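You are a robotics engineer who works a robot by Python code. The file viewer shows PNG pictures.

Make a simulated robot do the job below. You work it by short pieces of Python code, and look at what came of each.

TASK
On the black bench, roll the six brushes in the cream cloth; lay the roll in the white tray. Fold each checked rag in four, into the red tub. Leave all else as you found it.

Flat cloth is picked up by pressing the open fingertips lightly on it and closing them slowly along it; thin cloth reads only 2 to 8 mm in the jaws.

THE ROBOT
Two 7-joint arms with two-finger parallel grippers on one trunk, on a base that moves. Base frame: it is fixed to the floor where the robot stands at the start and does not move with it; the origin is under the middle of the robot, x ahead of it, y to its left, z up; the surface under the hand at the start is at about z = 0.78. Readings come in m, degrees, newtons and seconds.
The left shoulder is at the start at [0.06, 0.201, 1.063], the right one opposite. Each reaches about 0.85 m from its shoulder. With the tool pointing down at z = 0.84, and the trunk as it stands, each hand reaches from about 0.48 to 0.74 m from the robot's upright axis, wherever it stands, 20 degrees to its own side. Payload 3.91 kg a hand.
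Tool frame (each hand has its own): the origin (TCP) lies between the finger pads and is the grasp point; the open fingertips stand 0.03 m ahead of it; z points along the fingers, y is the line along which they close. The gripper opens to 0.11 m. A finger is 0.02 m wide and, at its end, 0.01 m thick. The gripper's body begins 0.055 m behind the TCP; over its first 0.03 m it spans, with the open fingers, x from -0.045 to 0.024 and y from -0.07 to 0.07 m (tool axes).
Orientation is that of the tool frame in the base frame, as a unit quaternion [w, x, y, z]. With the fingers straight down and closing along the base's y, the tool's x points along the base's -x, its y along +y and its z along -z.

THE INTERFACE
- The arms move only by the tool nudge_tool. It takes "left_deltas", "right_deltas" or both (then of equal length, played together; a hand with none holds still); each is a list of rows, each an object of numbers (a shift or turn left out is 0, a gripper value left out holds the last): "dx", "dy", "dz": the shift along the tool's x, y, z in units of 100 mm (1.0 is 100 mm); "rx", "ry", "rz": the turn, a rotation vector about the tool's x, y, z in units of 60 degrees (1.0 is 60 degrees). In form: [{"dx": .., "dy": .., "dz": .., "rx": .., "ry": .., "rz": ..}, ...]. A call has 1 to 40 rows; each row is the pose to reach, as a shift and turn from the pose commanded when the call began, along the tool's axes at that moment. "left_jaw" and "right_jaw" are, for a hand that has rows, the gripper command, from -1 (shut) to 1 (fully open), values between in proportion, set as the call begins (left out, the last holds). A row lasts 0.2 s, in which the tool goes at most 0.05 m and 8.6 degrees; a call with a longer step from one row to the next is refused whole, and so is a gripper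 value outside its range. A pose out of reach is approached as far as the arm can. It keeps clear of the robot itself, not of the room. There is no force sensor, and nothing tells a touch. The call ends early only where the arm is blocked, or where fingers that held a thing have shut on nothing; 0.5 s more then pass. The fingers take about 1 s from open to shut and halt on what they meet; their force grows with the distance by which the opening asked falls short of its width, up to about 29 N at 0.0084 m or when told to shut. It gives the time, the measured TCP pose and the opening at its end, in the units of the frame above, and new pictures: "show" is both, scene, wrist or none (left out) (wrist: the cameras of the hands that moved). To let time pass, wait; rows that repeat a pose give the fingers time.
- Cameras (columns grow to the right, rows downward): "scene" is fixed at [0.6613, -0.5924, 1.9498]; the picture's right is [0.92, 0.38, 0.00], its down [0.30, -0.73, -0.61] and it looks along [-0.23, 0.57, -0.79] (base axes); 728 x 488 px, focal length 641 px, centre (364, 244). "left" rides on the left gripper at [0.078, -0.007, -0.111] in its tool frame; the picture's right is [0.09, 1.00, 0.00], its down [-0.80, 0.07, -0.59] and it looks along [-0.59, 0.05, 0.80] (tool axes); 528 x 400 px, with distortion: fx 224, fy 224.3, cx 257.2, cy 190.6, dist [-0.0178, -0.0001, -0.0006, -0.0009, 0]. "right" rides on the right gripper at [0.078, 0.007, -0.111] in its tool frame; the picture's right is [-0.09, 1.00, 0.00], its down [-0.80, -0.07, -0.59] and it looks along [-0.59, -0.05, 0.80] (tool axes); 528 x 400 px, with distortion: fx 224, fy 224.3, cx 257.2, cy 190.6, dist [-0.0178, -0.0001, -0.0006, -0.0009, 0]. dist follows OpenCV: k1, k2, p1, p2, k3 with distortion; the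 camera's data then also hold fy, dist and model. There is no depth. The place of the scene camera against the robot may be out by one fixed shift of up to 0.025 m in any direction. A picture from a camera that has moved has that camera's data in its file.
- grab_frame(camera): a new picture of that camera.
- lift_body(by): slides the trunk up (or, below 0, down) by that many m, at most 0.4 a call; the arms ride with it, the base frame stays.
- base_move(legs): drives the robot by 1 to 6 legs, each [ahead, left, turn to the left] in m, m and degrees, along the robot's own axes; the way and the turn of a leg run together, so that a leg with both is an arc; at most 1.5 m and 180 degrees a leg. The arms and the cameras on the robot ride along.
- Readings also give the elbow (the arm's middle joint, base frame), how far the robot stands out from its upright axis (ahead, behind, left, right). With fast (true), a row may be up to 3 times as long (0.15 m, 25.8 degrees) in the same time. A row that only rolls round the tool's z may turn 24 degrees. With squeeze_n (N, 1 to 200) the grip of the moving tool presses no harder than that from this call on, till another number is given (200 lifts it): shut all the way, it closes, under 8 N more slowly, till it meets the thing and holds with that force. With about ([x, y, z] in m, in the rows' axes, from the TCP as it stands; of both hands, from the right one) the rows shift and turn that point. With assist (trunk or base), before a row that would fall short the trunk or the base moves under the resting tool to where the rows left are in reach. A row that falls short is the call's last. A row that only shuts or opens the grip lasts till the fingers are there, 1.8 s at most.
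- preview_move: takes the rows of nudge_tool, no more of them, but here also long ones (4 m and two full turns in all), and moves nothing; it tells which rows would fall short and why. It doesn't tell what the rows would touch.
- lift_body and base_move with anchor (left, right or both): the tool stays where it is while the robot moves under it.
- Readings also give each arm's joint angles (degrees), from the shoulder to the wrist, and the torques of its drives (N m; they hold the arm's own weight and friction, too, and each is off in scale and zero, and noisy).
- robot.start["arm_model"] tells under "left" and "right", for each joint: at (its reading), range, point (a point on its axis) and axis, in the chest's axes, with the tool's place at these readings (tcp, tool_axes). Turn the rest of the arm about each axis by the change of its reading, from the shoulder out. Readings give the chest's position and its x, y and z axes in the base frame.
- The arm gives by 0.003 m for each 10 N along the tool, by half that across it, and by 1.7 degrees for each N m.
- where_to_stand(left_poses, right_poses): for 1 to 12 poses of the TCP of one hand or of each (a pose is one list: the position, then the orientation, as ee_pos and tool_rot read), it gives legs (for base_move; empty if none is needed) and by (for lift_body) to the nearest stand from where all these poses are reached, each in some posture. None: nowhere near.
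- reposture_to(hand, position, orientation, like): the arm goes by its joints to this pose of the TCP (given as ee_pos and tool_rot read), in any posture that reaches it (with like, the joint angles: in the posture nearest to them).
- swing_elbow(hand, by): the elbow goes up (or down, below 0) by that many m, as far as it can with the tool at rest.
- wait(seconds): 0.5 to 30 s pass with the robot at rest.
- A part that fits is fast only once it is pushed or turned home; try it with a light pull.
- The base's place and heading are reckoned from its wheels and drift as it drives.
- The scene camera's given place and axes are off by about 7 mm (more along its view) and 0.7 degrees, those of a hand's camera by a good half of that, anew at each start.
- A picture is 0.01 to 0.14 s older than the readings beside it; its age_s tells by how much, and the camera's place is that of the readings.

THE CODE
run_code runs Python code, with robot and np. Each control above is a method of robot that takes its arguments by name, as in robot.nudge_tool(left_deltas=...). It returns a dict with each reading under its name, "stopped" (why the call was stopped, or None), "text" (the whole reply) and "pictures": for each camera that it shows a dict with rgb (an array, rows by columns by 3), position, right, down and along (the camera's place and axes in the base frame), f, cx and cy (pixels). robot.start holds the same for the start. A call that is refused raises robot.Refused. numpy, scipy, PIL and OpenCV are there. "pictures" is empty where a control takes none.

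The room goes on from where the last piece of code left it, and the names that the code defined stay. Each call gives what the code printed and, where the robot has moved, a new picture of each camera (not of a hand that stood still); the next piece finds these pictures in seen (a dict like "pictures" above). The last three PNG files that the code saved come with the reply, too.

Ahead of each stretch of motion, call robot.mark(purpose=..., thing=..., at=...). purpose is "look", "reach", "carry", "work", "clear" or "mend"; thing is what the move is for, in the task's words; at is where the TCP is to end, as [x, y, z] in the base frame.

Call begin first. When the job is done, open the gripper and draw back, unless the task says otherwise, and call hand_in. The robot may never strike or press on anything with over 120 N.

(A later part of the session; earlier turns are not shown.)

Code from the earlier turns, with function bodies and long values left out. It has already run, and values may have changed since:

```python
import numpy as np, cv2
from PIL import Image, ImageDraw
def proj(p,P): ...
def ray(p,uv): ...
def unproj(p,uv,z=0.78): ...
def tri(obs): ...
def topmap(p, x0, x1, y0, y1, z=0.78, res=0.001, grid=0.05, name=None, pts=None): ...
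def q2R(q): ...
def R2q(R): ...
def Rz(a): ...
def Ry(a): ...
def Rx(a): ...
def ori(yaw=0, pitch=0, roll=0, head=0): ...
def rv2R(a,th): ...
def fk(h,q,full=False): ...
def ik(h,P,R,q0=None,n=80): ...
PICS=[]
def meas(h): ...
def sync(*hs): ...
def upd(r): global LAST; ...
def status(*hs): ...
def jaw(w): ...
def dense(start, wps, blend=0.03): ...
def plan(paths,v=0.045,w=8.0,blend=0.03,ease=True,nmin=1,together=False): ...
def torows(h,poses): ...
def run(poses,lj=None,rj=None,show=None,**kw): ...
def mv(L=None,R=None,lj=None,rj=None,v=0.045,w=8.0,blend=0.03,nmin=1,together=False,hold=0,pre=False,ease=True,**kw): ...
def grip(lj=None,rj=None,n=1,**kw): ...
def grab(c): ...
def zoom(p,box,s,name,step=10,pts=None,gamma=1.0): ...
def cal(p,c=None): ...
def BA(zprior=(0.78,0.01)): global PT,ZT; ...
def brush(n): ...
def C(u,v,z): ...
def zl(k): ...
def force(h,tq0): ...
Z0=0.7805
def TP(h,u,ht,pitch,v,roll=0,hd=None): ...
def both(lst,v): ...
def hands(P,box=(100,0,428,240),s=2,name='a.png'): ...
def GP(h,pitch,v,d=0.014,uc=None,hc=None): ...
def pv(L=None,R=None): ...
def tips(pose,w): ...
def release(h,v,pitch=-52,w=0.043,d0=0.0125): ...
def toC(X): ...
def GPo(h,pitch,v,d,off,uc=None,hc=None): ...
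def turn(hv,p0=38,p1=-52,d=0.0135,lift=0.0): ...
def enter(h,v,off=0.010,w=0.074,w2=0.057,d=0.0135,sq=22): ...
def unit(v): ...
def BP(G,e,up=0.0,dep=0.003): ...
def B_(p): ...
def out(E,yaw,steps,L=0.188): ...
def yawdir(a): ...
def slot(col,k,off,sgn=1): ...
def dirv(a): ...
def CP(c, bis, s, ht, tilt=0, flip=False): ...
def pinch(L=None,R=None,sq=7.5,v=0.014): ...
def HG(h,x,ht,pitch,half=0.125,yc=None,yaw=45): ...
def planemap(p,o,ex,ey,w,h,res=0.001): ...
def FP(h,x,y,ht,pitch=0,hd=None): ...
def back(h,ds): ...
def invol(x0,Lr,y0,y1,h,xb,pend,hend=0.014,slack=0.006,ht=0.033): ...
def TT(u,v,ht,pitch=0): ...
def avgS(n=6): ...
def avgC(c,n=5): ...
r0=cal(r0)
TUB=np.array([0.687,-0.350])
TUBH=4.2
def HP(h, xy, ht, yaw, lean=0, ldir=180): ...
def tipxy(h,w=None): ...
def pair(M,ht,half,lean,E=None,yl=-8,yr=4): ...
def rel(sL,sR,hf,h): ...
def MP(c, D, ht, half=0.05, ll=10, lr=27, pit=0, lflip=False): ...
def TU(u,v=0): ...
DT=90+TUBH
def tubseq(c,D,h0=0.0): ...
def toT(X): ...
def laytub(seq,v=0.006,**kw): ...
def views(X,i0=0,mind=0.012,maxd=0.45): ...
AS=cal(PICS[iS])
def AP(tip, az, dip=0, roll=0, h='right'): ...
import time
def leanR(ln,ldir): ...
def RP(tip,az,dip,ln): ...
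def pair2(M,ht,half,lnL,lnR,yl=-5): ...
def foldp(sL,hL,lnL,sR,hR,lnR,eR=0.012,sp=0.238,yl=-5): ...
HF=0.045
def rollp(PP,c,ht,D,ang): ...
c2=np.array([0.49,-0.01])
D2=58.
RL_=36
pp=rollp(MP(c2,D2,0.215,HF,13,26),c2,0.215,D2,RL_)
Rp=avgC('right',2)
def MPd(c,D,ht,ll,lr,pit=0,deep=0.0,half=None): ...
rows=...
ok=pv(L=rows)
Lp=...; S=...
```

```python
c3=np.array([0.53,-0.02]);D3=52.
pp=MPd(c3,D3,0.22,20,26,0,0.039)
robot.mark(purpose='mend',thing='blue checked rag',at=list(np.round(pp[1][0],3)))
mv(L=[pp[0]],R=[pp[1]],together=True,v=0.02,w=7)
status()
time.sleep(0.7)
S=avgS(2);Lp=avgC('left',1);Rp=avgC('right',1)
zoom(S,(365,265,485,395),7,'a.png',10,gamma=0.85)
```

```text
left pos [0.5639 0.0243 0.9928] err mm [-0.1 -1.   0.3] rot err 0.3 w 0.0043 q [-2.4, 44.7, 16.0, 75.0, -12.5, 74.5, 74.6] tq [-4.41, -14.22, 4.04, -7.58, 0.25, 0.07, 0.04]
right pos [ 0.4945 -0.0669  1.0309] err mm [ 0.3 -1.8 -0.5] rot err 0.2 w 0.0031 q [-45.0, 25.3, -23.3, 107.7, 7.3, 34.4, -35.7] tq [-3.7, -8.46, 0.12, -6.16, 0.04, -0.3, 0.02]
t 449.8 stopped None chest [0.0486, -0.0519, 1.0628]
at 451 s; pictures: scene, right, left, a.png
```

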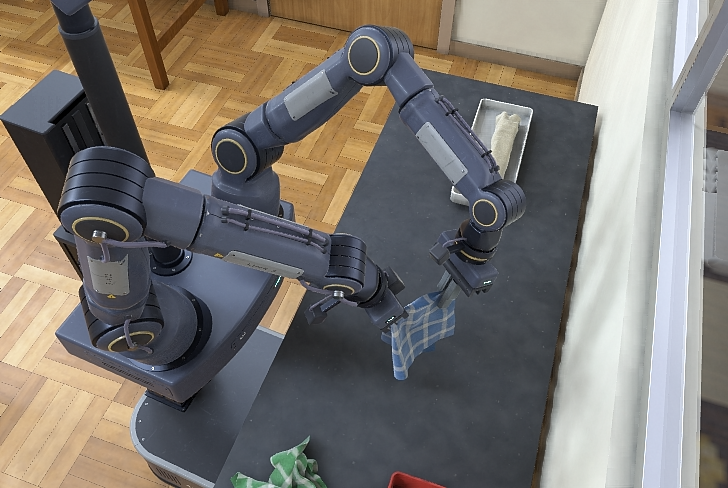

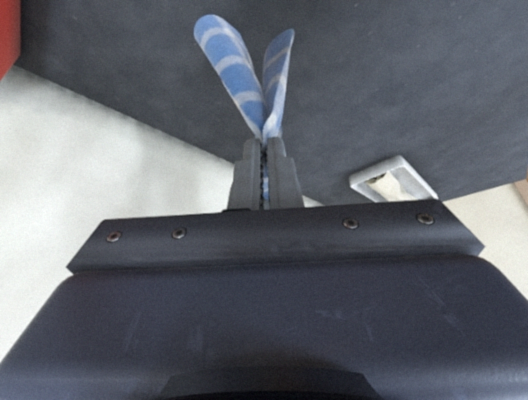

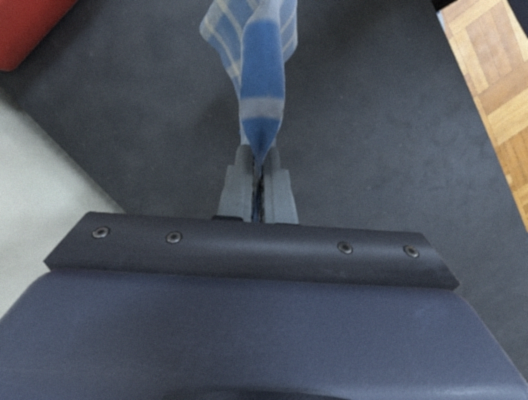

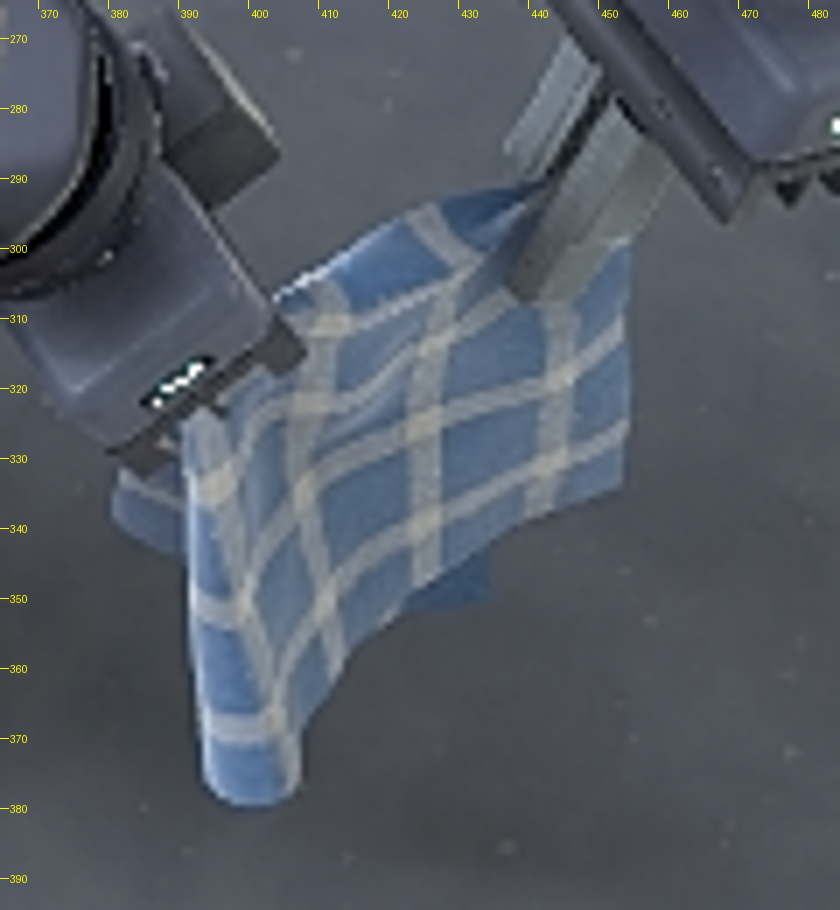

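```python
def inplane(p,uv,c,D,off=0):
    n=dirv(D+90);o=np.asarray(p['position']);d=ray(p,uv)[0];t=(np.r_[c,0]+n*off-o)@n/(d@n);X=o+t*d
    return np.round([(X-np.r_[c,0])@dirv(D),X[2]-Z0],3)
for n,uv in dict(outer=(453,334),inner=(434,350),inner2=(425,352),topL=(455,299),F1=(381,340)).items(): print(n,[inplane(S,uv,c3,D3,o) for o in (-0.01,0,0.01)])
X,er=tri([(S,(400,379)),(Rp,(205,17))]);print('F2',np.round([(X-np.r_[c3,0])@dirv(D3),(X-np.r_[c3,0])@dirv(D3+90),X[2]-Z0],3),er)
X,er=tri([(S,(381,339)),(Rp,(292,29))]);print('F1',np.round([(X-np.r_[c3,0])@dirv(D3),(X-np.r_[c3,0])@dirv(D3+90),X[2]-Z0],3),er)
```

```text
outer [array([0.085, 0.055]), array([0.095, 0.031]), array([0.105, 0.007])]
inner [array([0.044, 0.027]), array([0.053, 0.003]), array([ 0.063, -0.022])]
inner2 [array([0.022, 0.039]), array([0.031, 0.015]), array([ 0.04, -0.01])]
topL [array([0.071, 0.192]), array([0.081, 0.171]), array([0.09, 0.15])]
F1 [array([-0.08 ,  0.176]), array([-0.074,  0.155]), array([-0.067,  0.133])]
F2 [-0.061 -0.049  0.075] [array([-0.4,  0.4]), array([0.5, 1.2])]
F1 [-0.054  0.031  0.095] [array([ 0.2, -0.5]), array([-0.5, -1. ])]
at 451 s; pictures: none, as the robot has not moved
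```

```python
def boxpts(x,y,z,n=7):
    g=np.stack(np.meshgrid(np.linspace(*x,n),np.linspace(*y,2*n),np.linspace(*z,n)),-1).reshape(-1,3);return g
def handpts(w):
    P=[boxpts((-0.024,0.024),(-0.07,0.07),(-0.085,-0.055),9),boxpts((-0.045,-0.024),(-0.02,0.02),(-0.10,-0.055)),boxpts((0.06,0.105),(-0.025,0.025),(-0.145,-0.095))]
    for s in (1,-1):
        P+= [boxpts((-0.01,0.01),(s*w/2,s*(w/2+0.01)),(0.01,0.03),4),boxpts((-0.012,0.012),(s*w/2,s*(w/2+0.016)),(-0.055,0.01),8)]
    return np.vstack(P)
def tubclear(pose,w):
    X=pose[0]+handpts(w)@pose[1].T;q=(X-np.r_[TUB,0])@Rz(TUBH);m=np.maximum(abs(q[:,0]),abs(q[:,1]))
    dh=np.maximum(np.maximum(0.096-m,m-0.103),0);dz=np.maximum(q[:,2]-0.856,0)
    return np.round(np.hypot(dh,dz).min(),3)
def TB(u,h,p,dD=0,deep=0.039,v=-0.008): return MPd(TU(u,v),DT+dD,h,20,26,p,deep)
carry=[MPd((0.60,-0.14),78,0.265,20,26,20,0.039),TB(0.02,0.27,34,5,v=0.03),TB(0.025,0.235,36,10),TB(0.03,0.195,37,13)]
lay=[TB(0.066,0.185,40,15),TB(0.066,0.168,40,15),TB(0.04,0.15,35,13),TB(0.012,0.124,28,9),TB(-0.012,0.098,20,5),TB(-0.026,0.082,15,2)]
fin=[TB(-0.036,0.066,15,1,0.026),TB(-0.047,0.05,15,0,0.012),TB(-0.053,0.04,15,0,0.003)]
for k,pp in enumerate(carry+lay+fin): print(k,tubclear(pp[0],0.004 if k<10 else 0.018),tubclear(pp[1],0.004 if k<12 else 0.02))
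pv(L=[p[0] for p in carry+lay+fin],R=[p[1] for p in carry+lay+fin])
```

```text
0 0.214 0.196
1 0.156 0.202
2 0.129 0.157
3 0.093 0.118
4 0.077 0.105
5 0.061 0.088
6 0.058 0.076
7 0.046 0.055
8 0.032 0.039
9 0.023 0.03
10 0.022 0.022
11 0.017 0.016
12 0.008 0.007
every row is in reach
at 451 s; pictures: scene
```

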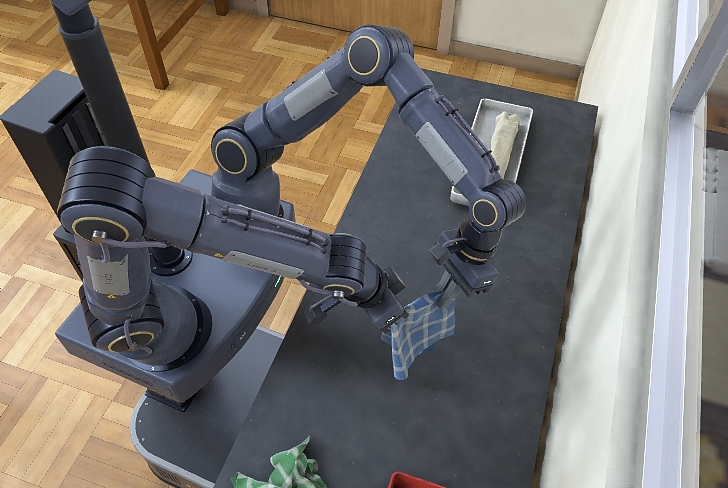

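```python
robot.mark(purpose='carry',thing='blue checked rag',at=list(np.round(fin[-1][1][0],3)))
mv(L=[p[0] for p in carry],R=[p[1] for p in carry],together=True,v=0.03,w=6.5)
status()
Lp=avgC('left',2);Rp=avgC('right',2)
hands({'left':Lp,'right':Rp},(170,0,450,220),3,'c.png')
```

```text
left pos [ 0.7077 -0.2999  0.9698] err mm [ 0.3 -0.6  0.2] rot err 0.4 w 0.0043 q [-45.0, 83.1, -16.2, 31.1, -24.3, 44.6, 154.1] tq [-4.02, -18.65, -0.73, -9.97, -0.33, -0.42, 0.02]
right pos [ 0.7198 -0.417   1.0009] err mm [ 0.6 -1.6 -0.1] rot err 0.3 w 0.0027 q [23.5, 53.4, 1.2, 41.1, 25.7, 72.3, -148.9] tq [-6.16, -20.25, 1.51, -6.18, 0.73, -0.1, -0.05]
t 455.2 stopped None chest [0.0492, -0.0541, 1.0624]
at 455 s; pictures: scene, right, left, c.png
```

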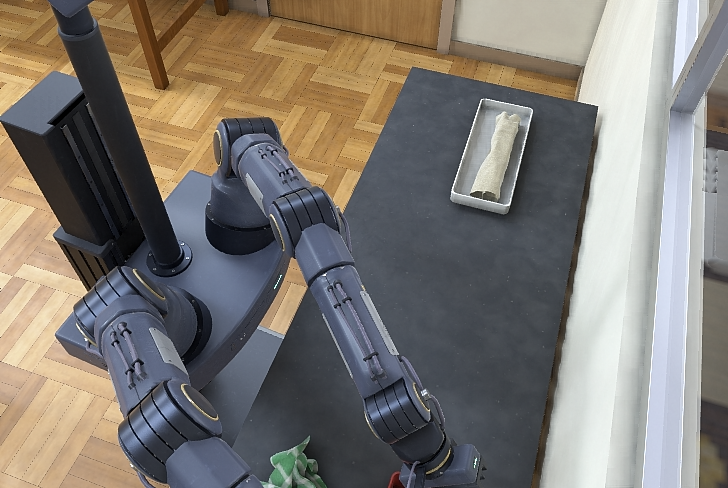

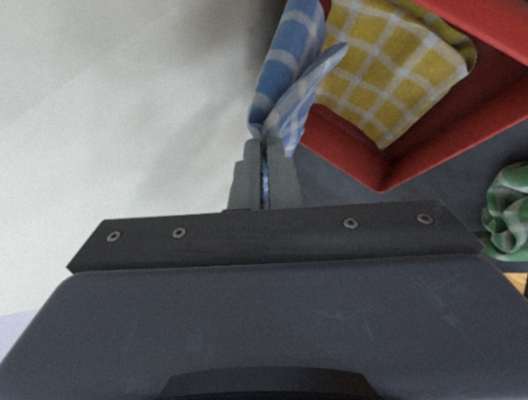

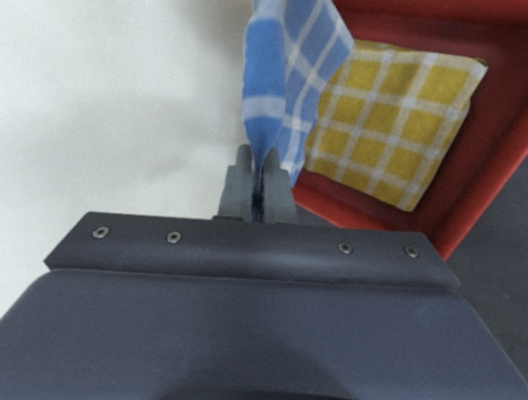

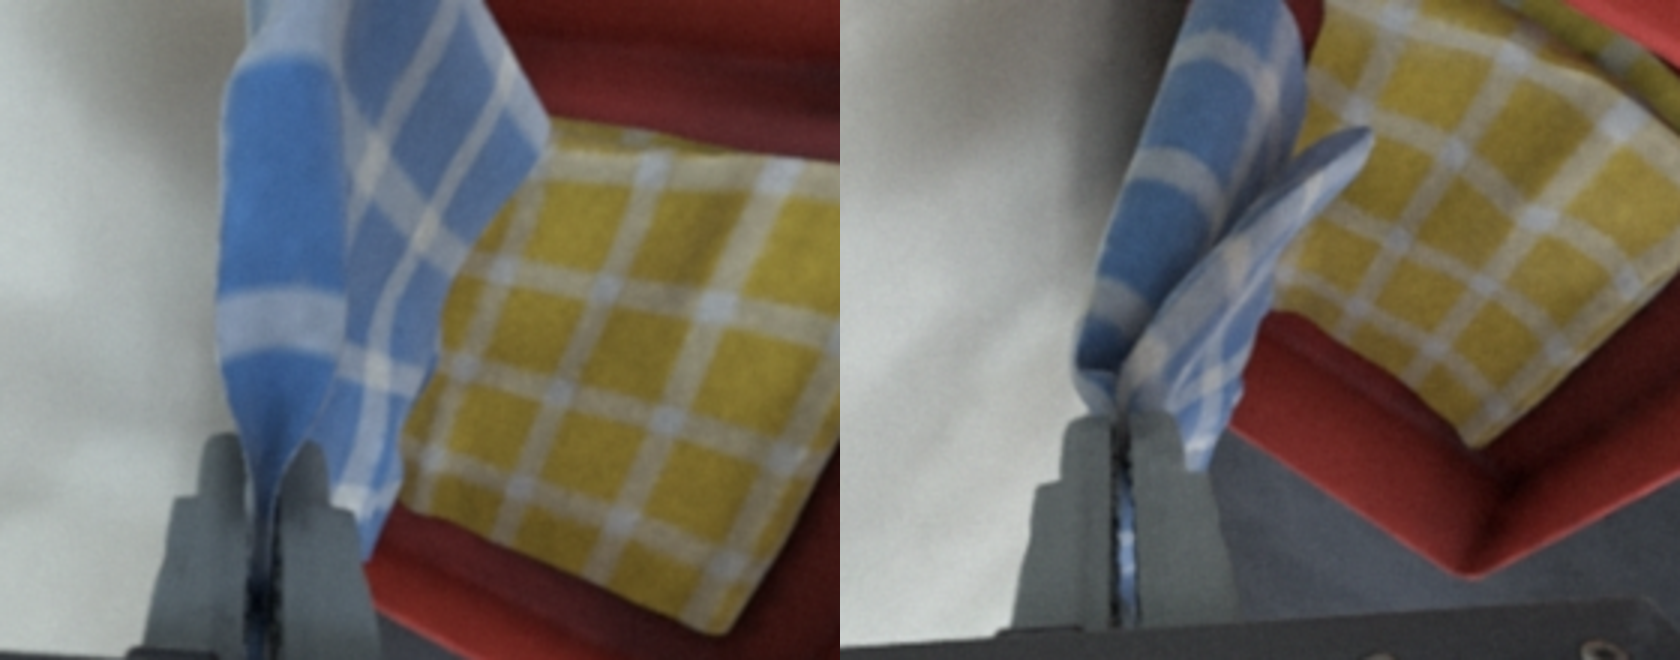

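```python
X,er=tri([(Lp,(353,42)),(Rp,(346,43))]);print('F1',toT(X),er)
rim=[np.r_[TU(u,v),0.855] for u in np.linspace(-0.1,0.1,11) for v in np.linspace(-0.1,0.1,11) if max(abs(u),abs(v))>0.099]
Image.fromarray(np.hstack([np.array(zoom(p,(220,0,400,200),4,None,10,pts=[proj(p,x) for x in rim])) for p in (Lp,Rp)])).save('a.png')
for uv in ((320,5),(304,0),(290,0)): print(uv,[toT(unproj(Rp,uv,Z0+h)) for h in (0.06,0.08,0.10)])
print('open corner',[toT(unproj(Lp,(293,186),Z0+h)) for h in (0.05,0.07,0.09)])
```

```text
F1 [ 0.042 -0.056  0.07 ] [array([-1.2,  0. ]), array([1.2, 0.1])]
(320, 5) [array([ 0.079, -0.066,  0.06 ]), array([ 0.073, -0.077,  0.08 ]), array([ 0.067, -0.089,  0.1  ])]
(304, 0) [array([ 0.095, -0.063,  0.06 ]), array([ 0.087, -0.075,  0.08 ]), array([ 0.079, -0.087,  0.1  ])]
(290, 0) [array([ 0.108, -0.057,  0.06 ]), array([ 0.099, -0.07 ,  0.08 ]), array([ 0.09 , -0.082,  0.1  ])]
open corner [array([0.056, 0.095, 0.05 ]), array([0.048, 0.088, 0.07 ]), array([0.04, 0.08, 0.09])]
at 455 s; pictures: a.png
```

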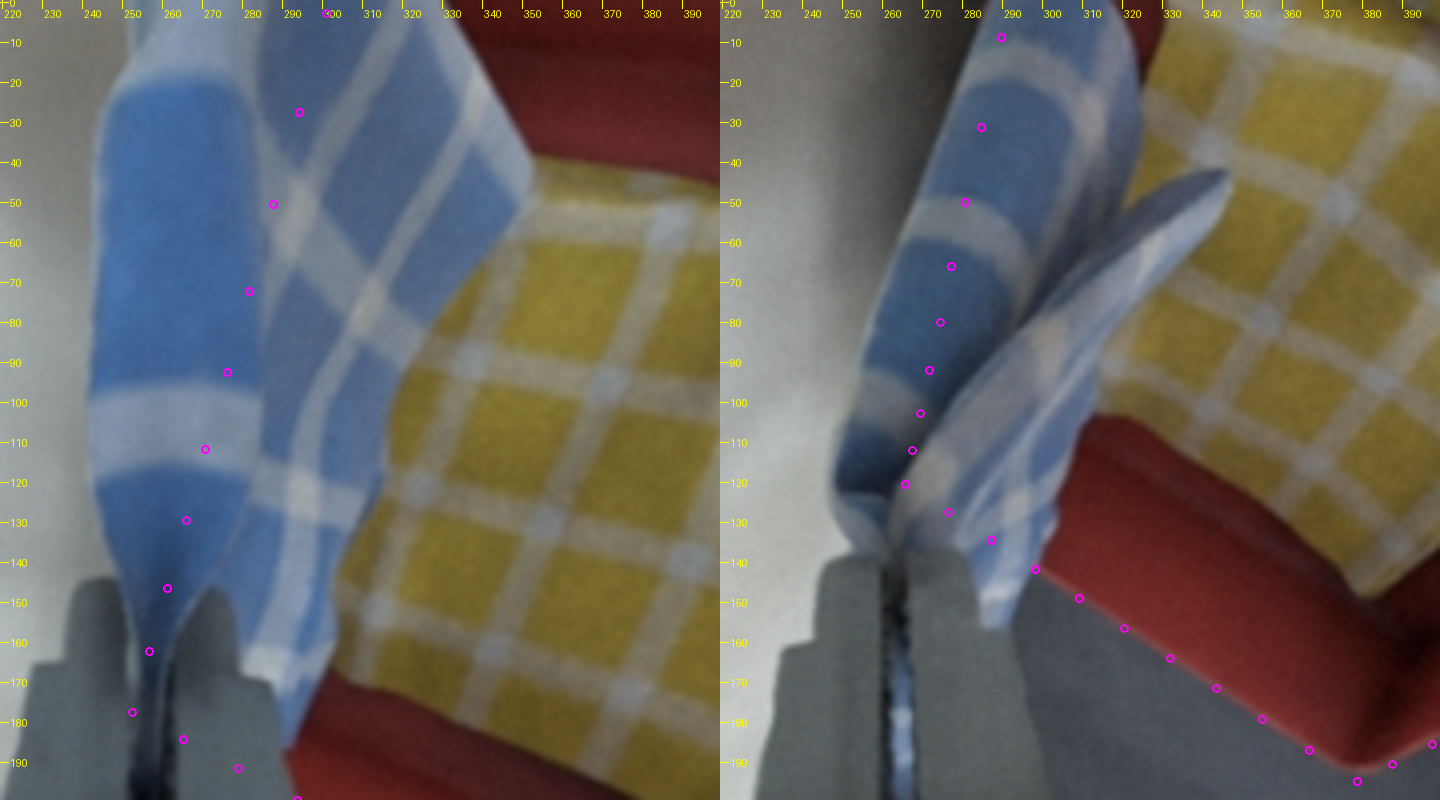

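```python
V_=-0.015
lay=[TB(0.016,0.192,36,13,v=V_),TB(0.018,0.172,36,13,v=V_),TB(0.058,0.163,39,13,v=V_),TB(0.060,0.150,39,13,v=V_),TB(0.038,0.137,34,11,v=V_),TB(0.011,0.117,27,8,v=V_),TB(-0.012,0.096,20,5,v=V_),TB(-0.026,0.081,15,2,v=V_)]
fin=[TB(-0.036,0.066,15,1,0.026,v=V_),TB(-0.046,0.05,14,0,0.012,v=V_),TB(-0.051,0.041,13,0,0.003,v=V_)]
print([(tubclear(pp[0],0.018),tubclear(pp[1],0.018)) for pp in lay[-2:]+fin])
r=mv(L=[p[0] for p in lay],R=[p[1] for p in lay],together=True,v=0.014,w=5,blend=0.008,pre=True)
if 'every row' in r['text']:
    mv(L=[p[0] for p in lay],R=[p[1] for p in lay],together=True,v=0.014,w=5,blend=0.008)
    status()
    Lp=avgC('left',2);Rp=avgC('right',2)
    hands({'left':Lp,'right':Rp},(80,0,400,220),3,'c.png')
```

```text
[(np.float64(0.03), np.float64(0.03)), (np.float64(0.022), np.float64(0.022)), (np.float64(0.022), np.float64(0.015)), (np.float64(0.018), np.float64(0.009)), (np.float64(0.012), np.float64(0.005))]
15 rows: every row is in reach
left pos [ 0.6593 -0.3103  0.8531] err mm [ 0.3 -0.5 -0.7] rot err 0.1 w 0.0043 q [-36.0, 90.3, -0.6, 28.9, -13.2, 48.7, 134.9] tq [-4.26, -18.91, 0.8, -8.98, -0.02, -0.43, 0.11]
right pos [ 0.6616 -0.4264  0.8906] err mm [ 0.1 -1.7 -0.9] rot err 0.4 w 0.0027 q [21.1, 55.2, -9.1, 53.3, 21.0, 67.2, -135.8] tq [-6.26, -19.82, 0.98, -5.59, 0.44, 0.07, -0.04]
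t 459.0 stopped None chest [0.0494, -0.0541, 1.0633]
at 459 s; pictures: scene, right, left, c.png
```

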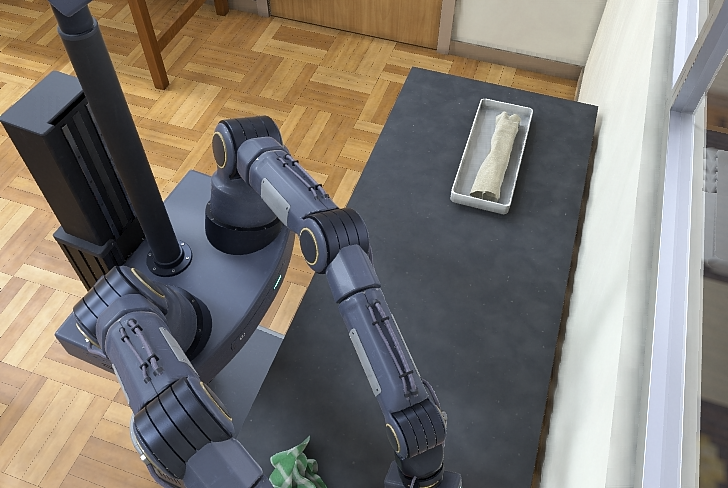

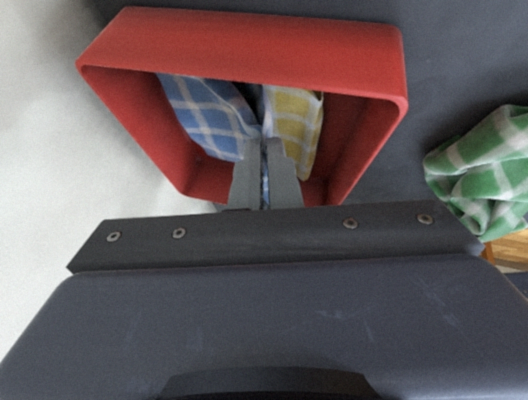

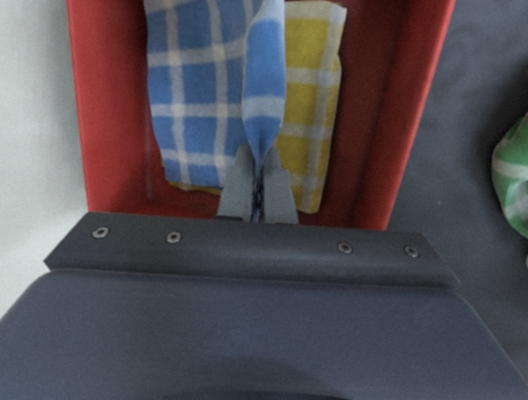

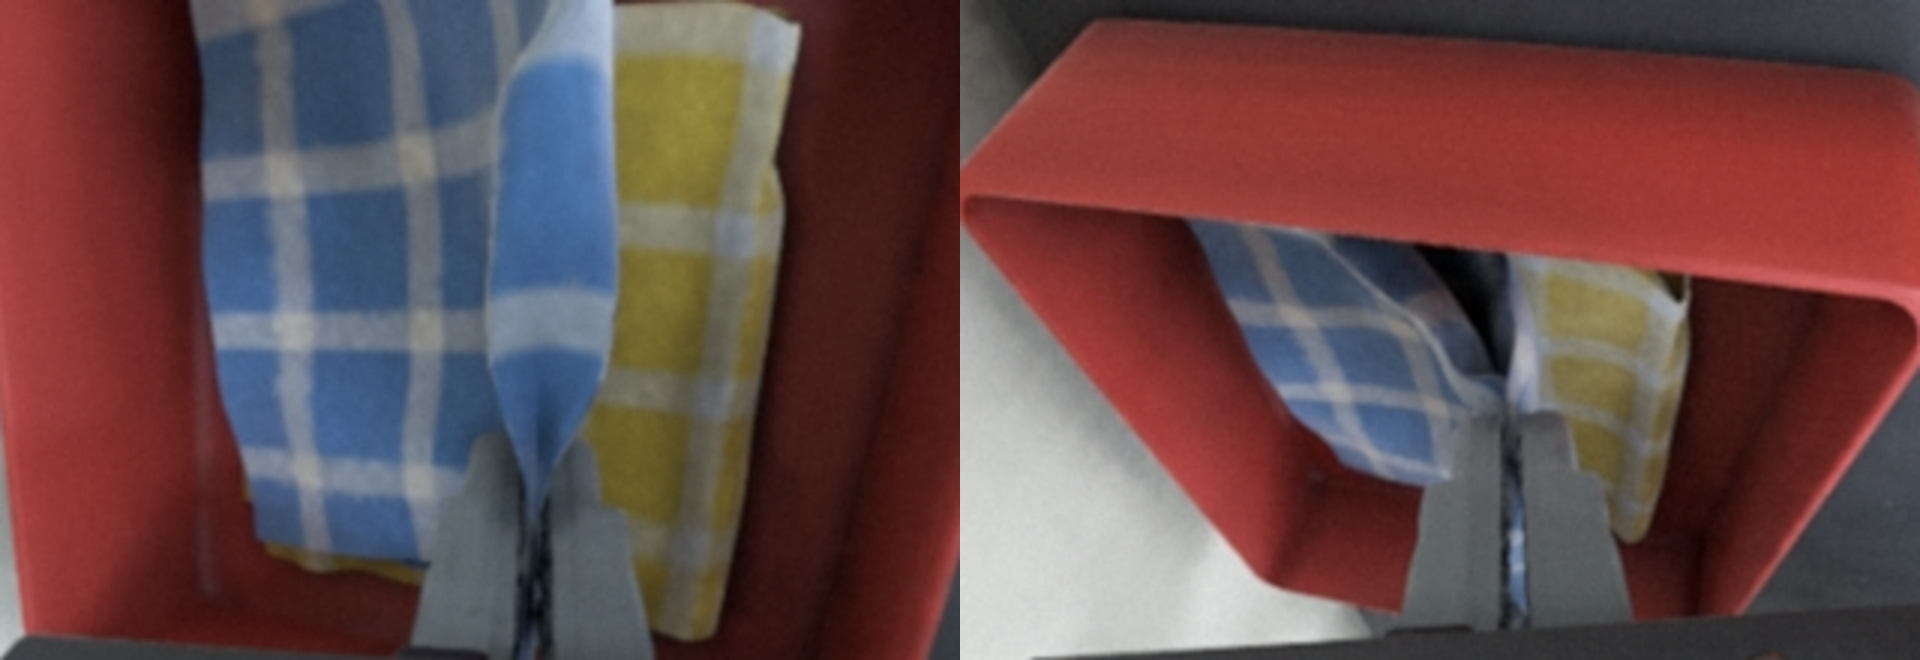

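```python
fin=[TB(-0.027,0.080,15,2,0.038,v=V_)]*2+[TB(-0.034,0.069,15,1,0.028,v=-0.014),TB(-0.043,0.056,15,0,0.015,v=-0.012),TB(-0.05,0.046,15,0,0.005,v=-0.010),TB(-0.052,0.044,15,0,0.002,v=-0.010)]
out=[TB(-0.052,0.044,15,0,0.002,v=-0.010)]*2+[TB(-0.053,h,p,0,0,v=-0.010) for h,p in ((0.05,15),(0.065,15),(0.09,14),(0.115,12),(0.135,10))]
print([(float(tubclear(pp[0],0.018)),float(tubclear(pp[1],0.018))) for pp in fin+out])
run({'left':[p[0] for p in fin],'right':[p[1] for p in fin]},lj=0.018)
robot.mark(purpose='clear',thing='blue checked rag',at=[0.63,-0.41,0.95])
run({'left':[p[0] for p in out],'right':[p[1] for p in out]},lj=0.02,rj=0.018,squeeze_n=200)
status()
Lp=avgC('left',3);Rp=avgC('right',3);S=avgS(3)
topmap(Lp,0.56,0.82,-0.48,-0.22,z=0.80,res=0.0004,name='a.png',grid=0.02)
topmap(Rp,0.56,0.82,-0.48,-0.22,z=0.80,res=0.0004,name='b.png',grid=0.02)
```

```text
[(0.022, 0.022), (0.022, 0.022), (0.023, 0.018), (0.022, 0.014), (0.013, 0.011), (0.01, 0.01), (0.01, 0.01), (0.01, 0.01), (0.011, 0.011), (0.015, 0.015), (0.027, 0.027), (0.043, 0.043), (0.061, 0.061)]
left pos [ 0.6256 -0.3077  0.9454] err mm [-0.3 -0.4 -0.6] rot err 0.2 w 0.0183 q [-37.8, 78.5, 3.4, 35.9, -12.7, 57.8, 135.2] tq [-4.03, -18.47, 2.12, -8.74, 0.19, -0.43, 0.03]
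right pos [ 0.6346 -0.4226  0.9457] err mm [ 0.1 -1.1 -0.3] rot err 0.3 w 0.0179 q [17.3, 47.3, -12.4, 58.3, 19.3, 72.3, -129.1] tq [-5.33, -17.8, 0.86, -6.06, 0.51, 0.2, -0.09]
t 462.9 stopped None chest [0.0492, -0.054, 1.0624]
at 463 s; pictures: scene, right, left, a.png, b.png
```

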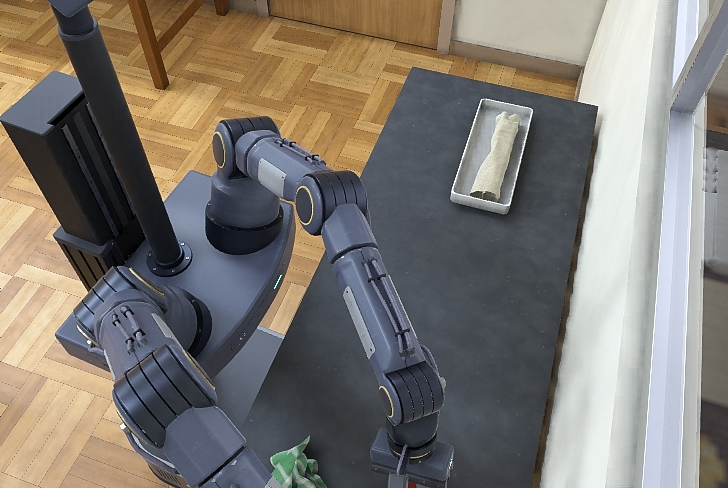

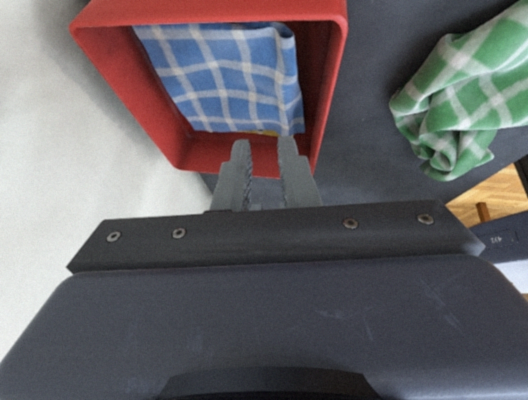

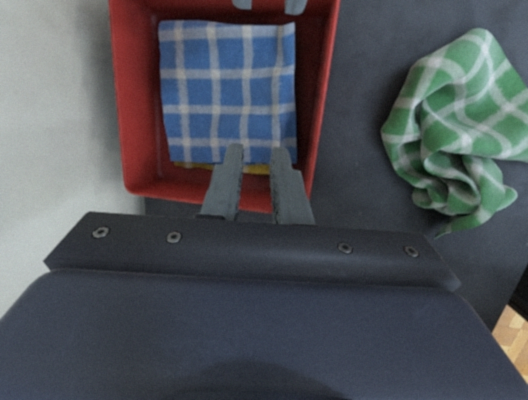

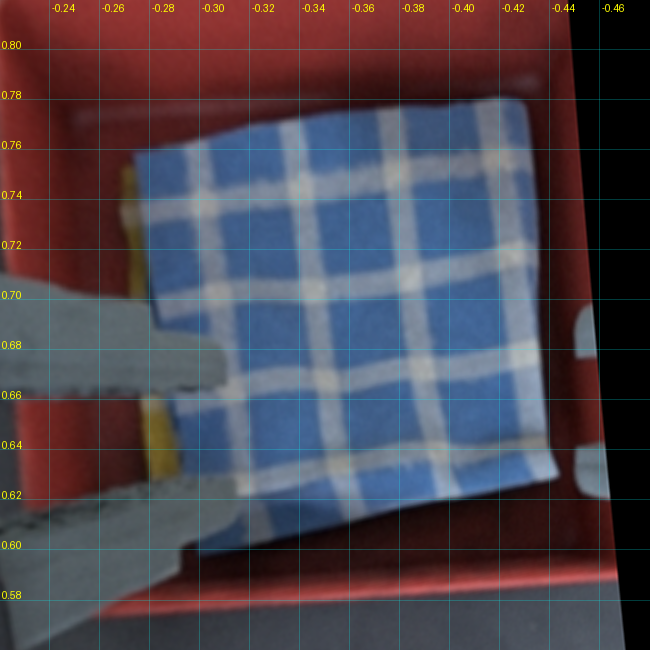

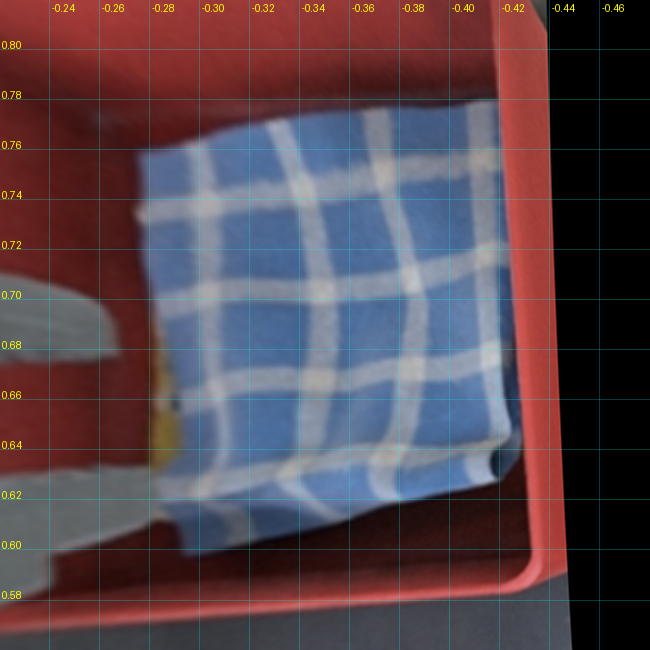

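```python
GL=Lp;GR=Rp;GS=S
iR=[i for i,p in enumerate(PICS) if p['cam']=='right' and abs(p['position'][0]-0.588)<0.02 and abs(p['position'][1]+0.441)<0.02 and abs(p['position'][2]-1.082)<0.01]
print(iR)
G0=cal(PICS[iR[0]]);G0['rgb']=np.mean([PICS[i]['rgb'].astype(float) for i in iR[:5]],axis=0).astype(np.uint8)
zoom(G0,(320,0,500,185),5,'a.png',10)
zoom(GL,(370,20,528,245),5,'b.png',10)
iS0=[i for i,p in enumerate(PICS) if p['cam']=='scene'][-30]
zoom(AS if False else cal(PICS[[i for i,p in enumerate(PICS) if p['cam']=='scene' and i>281][8]]),(220,425,340,488),9,'c.png',10)
```

```text
[204, 205, 206, 207, 208]
at 463 s; pictures: a.png, b.png, c.png
```

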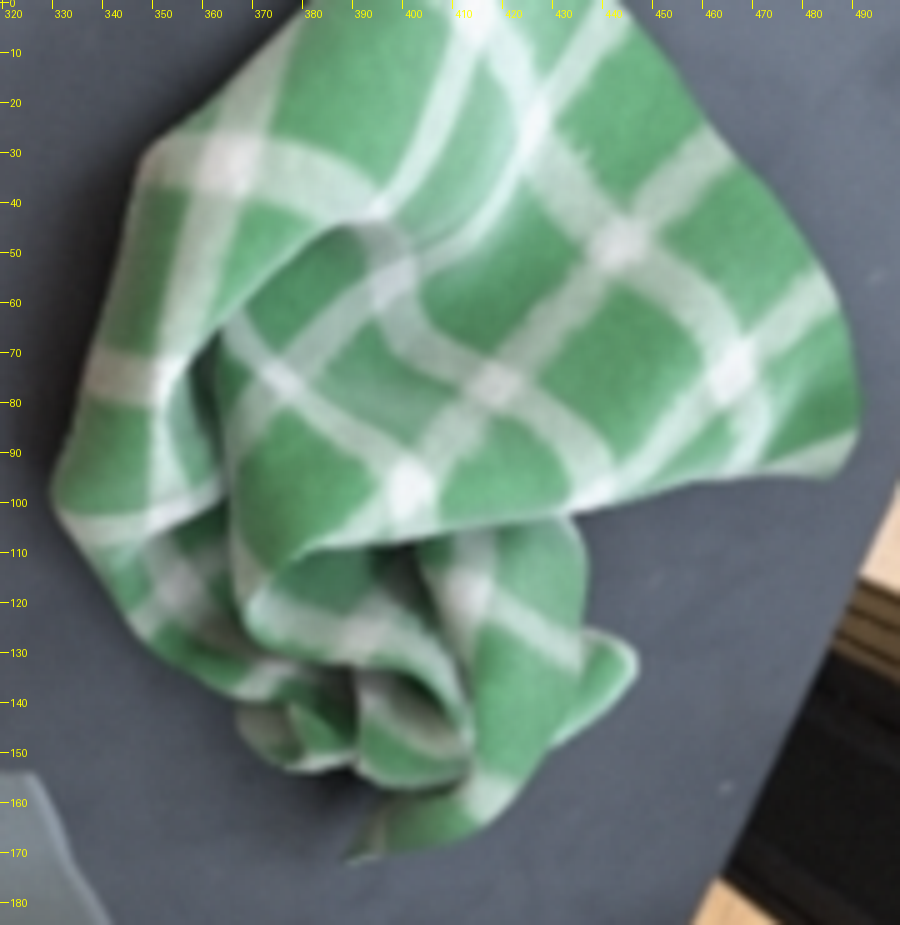

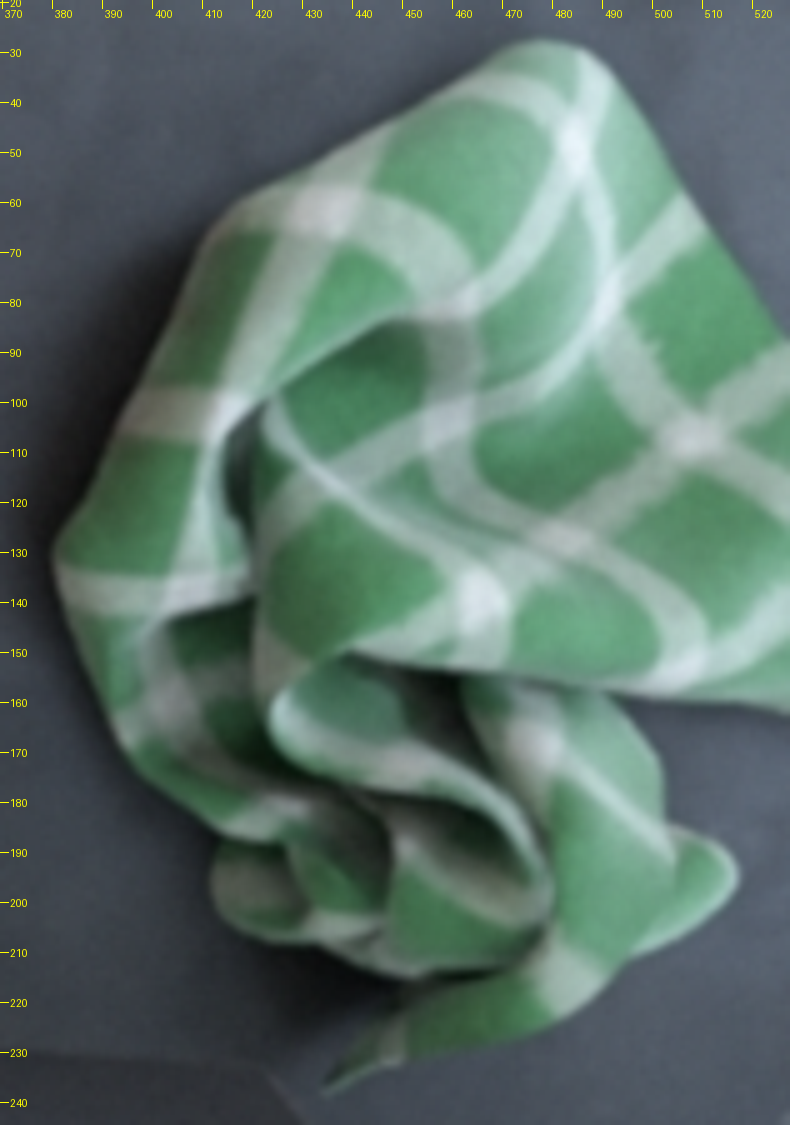

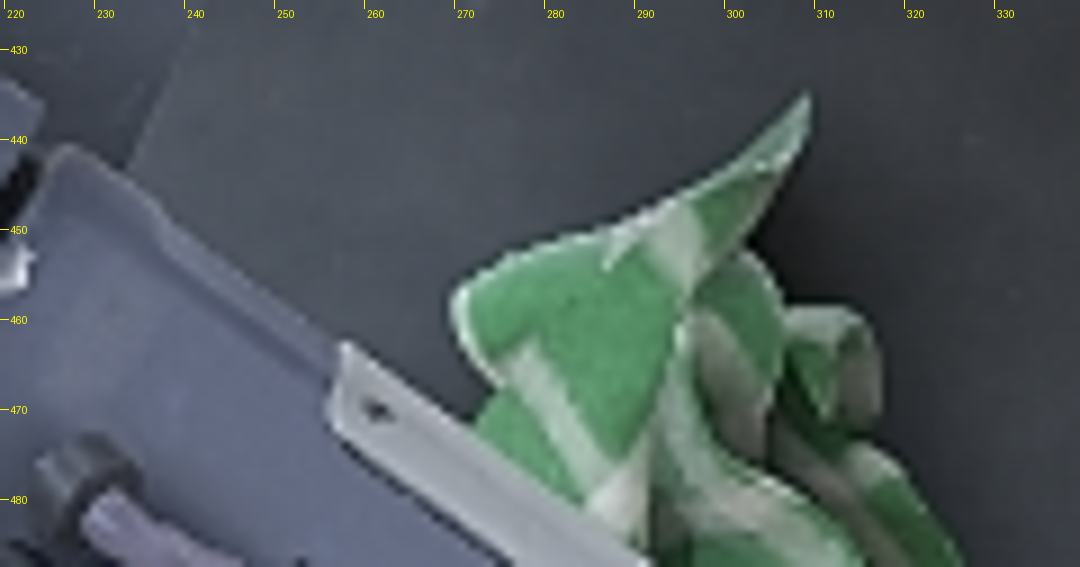

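```python
GS=cal(PICS[[i for i,p in enumerate(PICS) if p['cam']=='scene' and i>281][8]])
r0s=dict(r0);r0s['position']=np.asarray(r0['position'])+[0,0.007,0]
zoom(r0,(0,155,100,240),10,'a.png',10)
for n,o in dict(tip=[(G0,(388,172)),(GL,(434,239)),(GS,(309.5,435))],tip_r0=[(G0,(388,172)),(GS,(309.5,435)),(r0s,(88,181))],
  s1=[(G0,(394,163)),(GL,(448,226)),(GS,(305,446))],
  s2=[(G0,(416,157)),(GL,(480,212)),(GS,(296,456))],
  bulge=[(G0,(447,133)),(GL,(517,194)),(GS,(270,458))]).items():
    X,er=tri(o);print(n,np.round(X-[0,0,Z0],3),er)
V3=views(np.array([0.40,-0.25,0.80]),i0=200,maxd=0.45)
print(V3)
ims=[PICS[v[0]]['rgb'][:240] for v in V3][-12:]
while len(ims)%3: ims.append(np.zeros_like(ims[0]))
Image.fromarray(np.vstack([np.hstack(ims[i:i+3]) for i in range(0,len(ims),3)])).save('b.png')
```

```text
tip [ 0.411 -0.236  0.014] [array([0.1, 0. ]), array([-0.1,  0.1]), array([-0. ,  0.1])]
tip_r0 [ 0.411 -0.235  0.011] [array([-1. ,  0.1]), array([ 0.5, -0.3]), array([-1.4, -0.7])]
s1 [ 0.417 -0.263  0.031] [array([1. , 0.3]), array([-1.1, -0.9]), array([ 0.2, -0.2])]
s2 [ 0.418 -0.293  0.065] [array([-0.7, -0.8]), array([ 1.6, -0.8]), array([ 0.5, -1. ])]
bulge [ 0.374 -0.311  0.044] [array([ 0.5, -0.6]), array([0., 2.]), array([0.1, 0.9])]
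[(204, 'right', array([400., 166.]), array([ 0.59, -0.44,  1.08])), (300, 'right', array([444., 187.]), array([ 0.63, -0.51,  1.02])), (457, 'left', array([228.,  52.]), array([0.54, 0.06, 1.08])), (478, 'right', array([432., 166.]), array([ 0.63, -0.54,  1.01]))]
at 463 s; pictures: a.png, b.png
```

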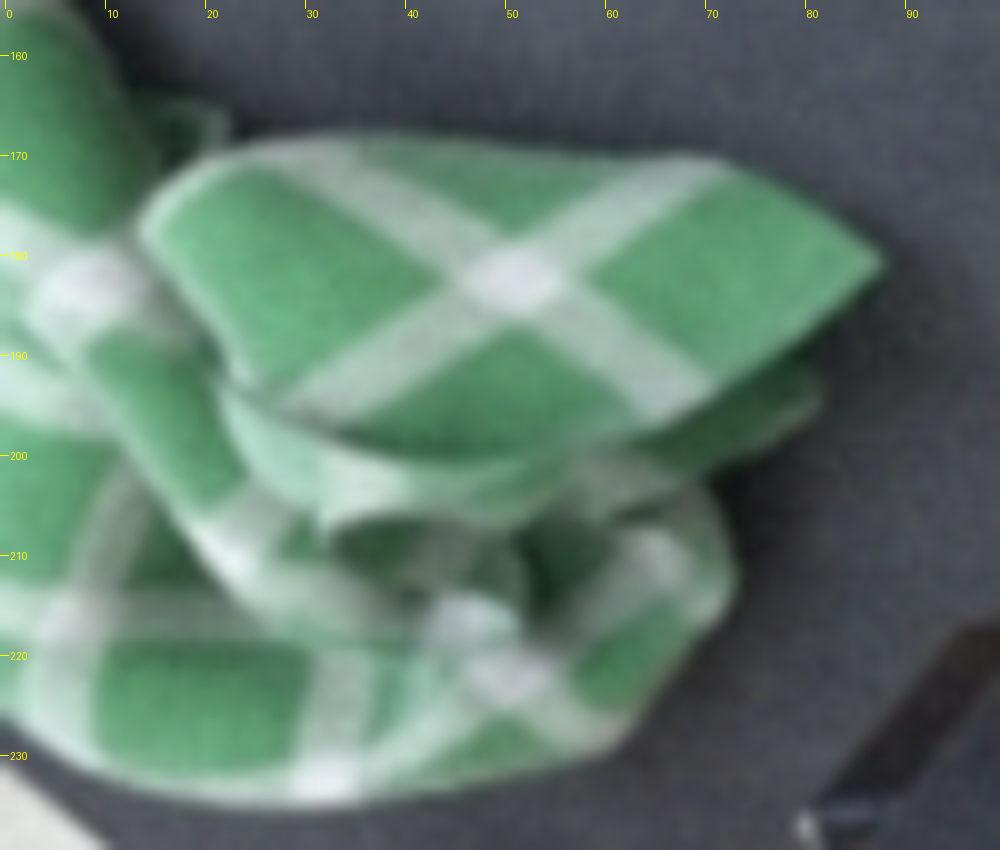

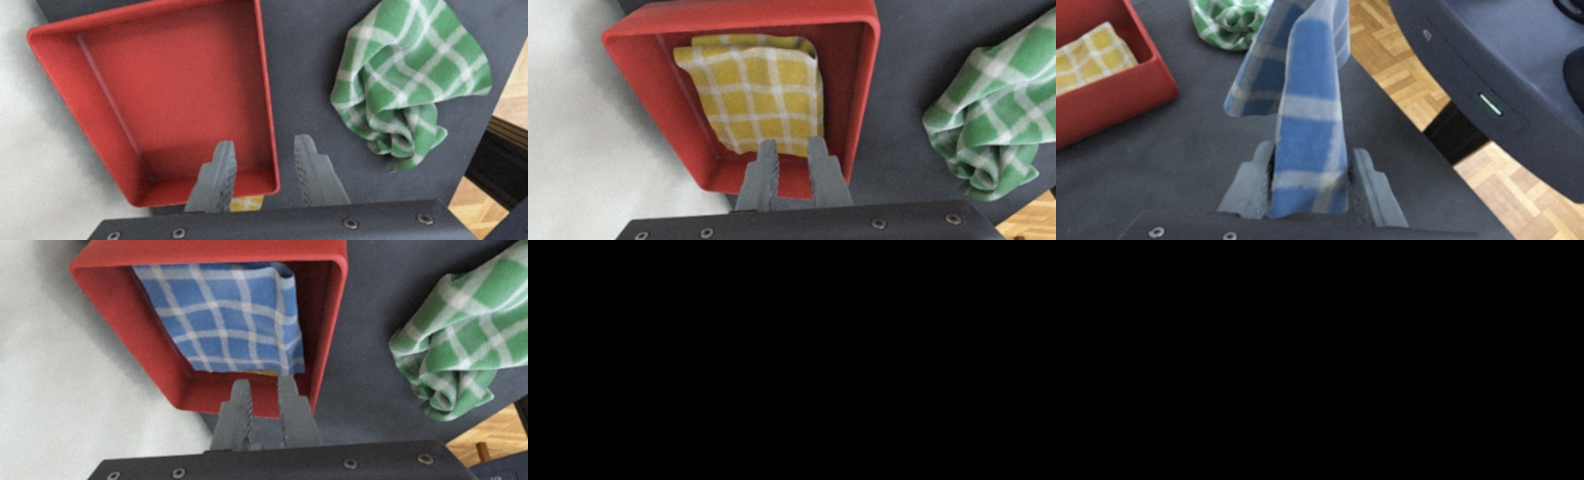

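```python
g1=np.array([0.406,-0.247])
Lw=[HP('left',(0.55,-0.25),0.15,65,12,100),HP('left',(0.42,-0.235),0.11,18),HP('left',g1+[0,0.003],0.065,12)]
ok=pv(L=Lw+[HP('left',g1,0,12)])
if ok:
    robot.mark(purpose='reach',thing='green checked rag',at=[0.406,-0.247,0.81])
    mv(L=Lw,lj=0.034,v=0.045,w=8.3)
    status('left')
    Lp=avgC('left',3);S=avgS(3)
    topmap(Lp,0.33,0.47,-0.33,-0.19,z=0.79,res=0.00025,name='a.png',grid=0.02,pts=tipxy('left'))
    zoom(Lp,(120,20,340,200),5,'b.png',10)
```

```text
every row is in reach
left pos [ 0.4077 -0.2425  0.8749] err mm [ 0.2 -0.3 -0.3] rot err 0.3 w 0.0343 q [-42.4, 65.5, 13.1, 82.0, -31.3, 53.7, 85.4] tq [-2.82, -14.53, 3.5, -6.64, 0.04, 0.02, -0.03]
t 466.4 stopped None chest [0.0488, -0.0539, 1.063]
at 466 s; pictures: scene, left, a.png, b.png
```

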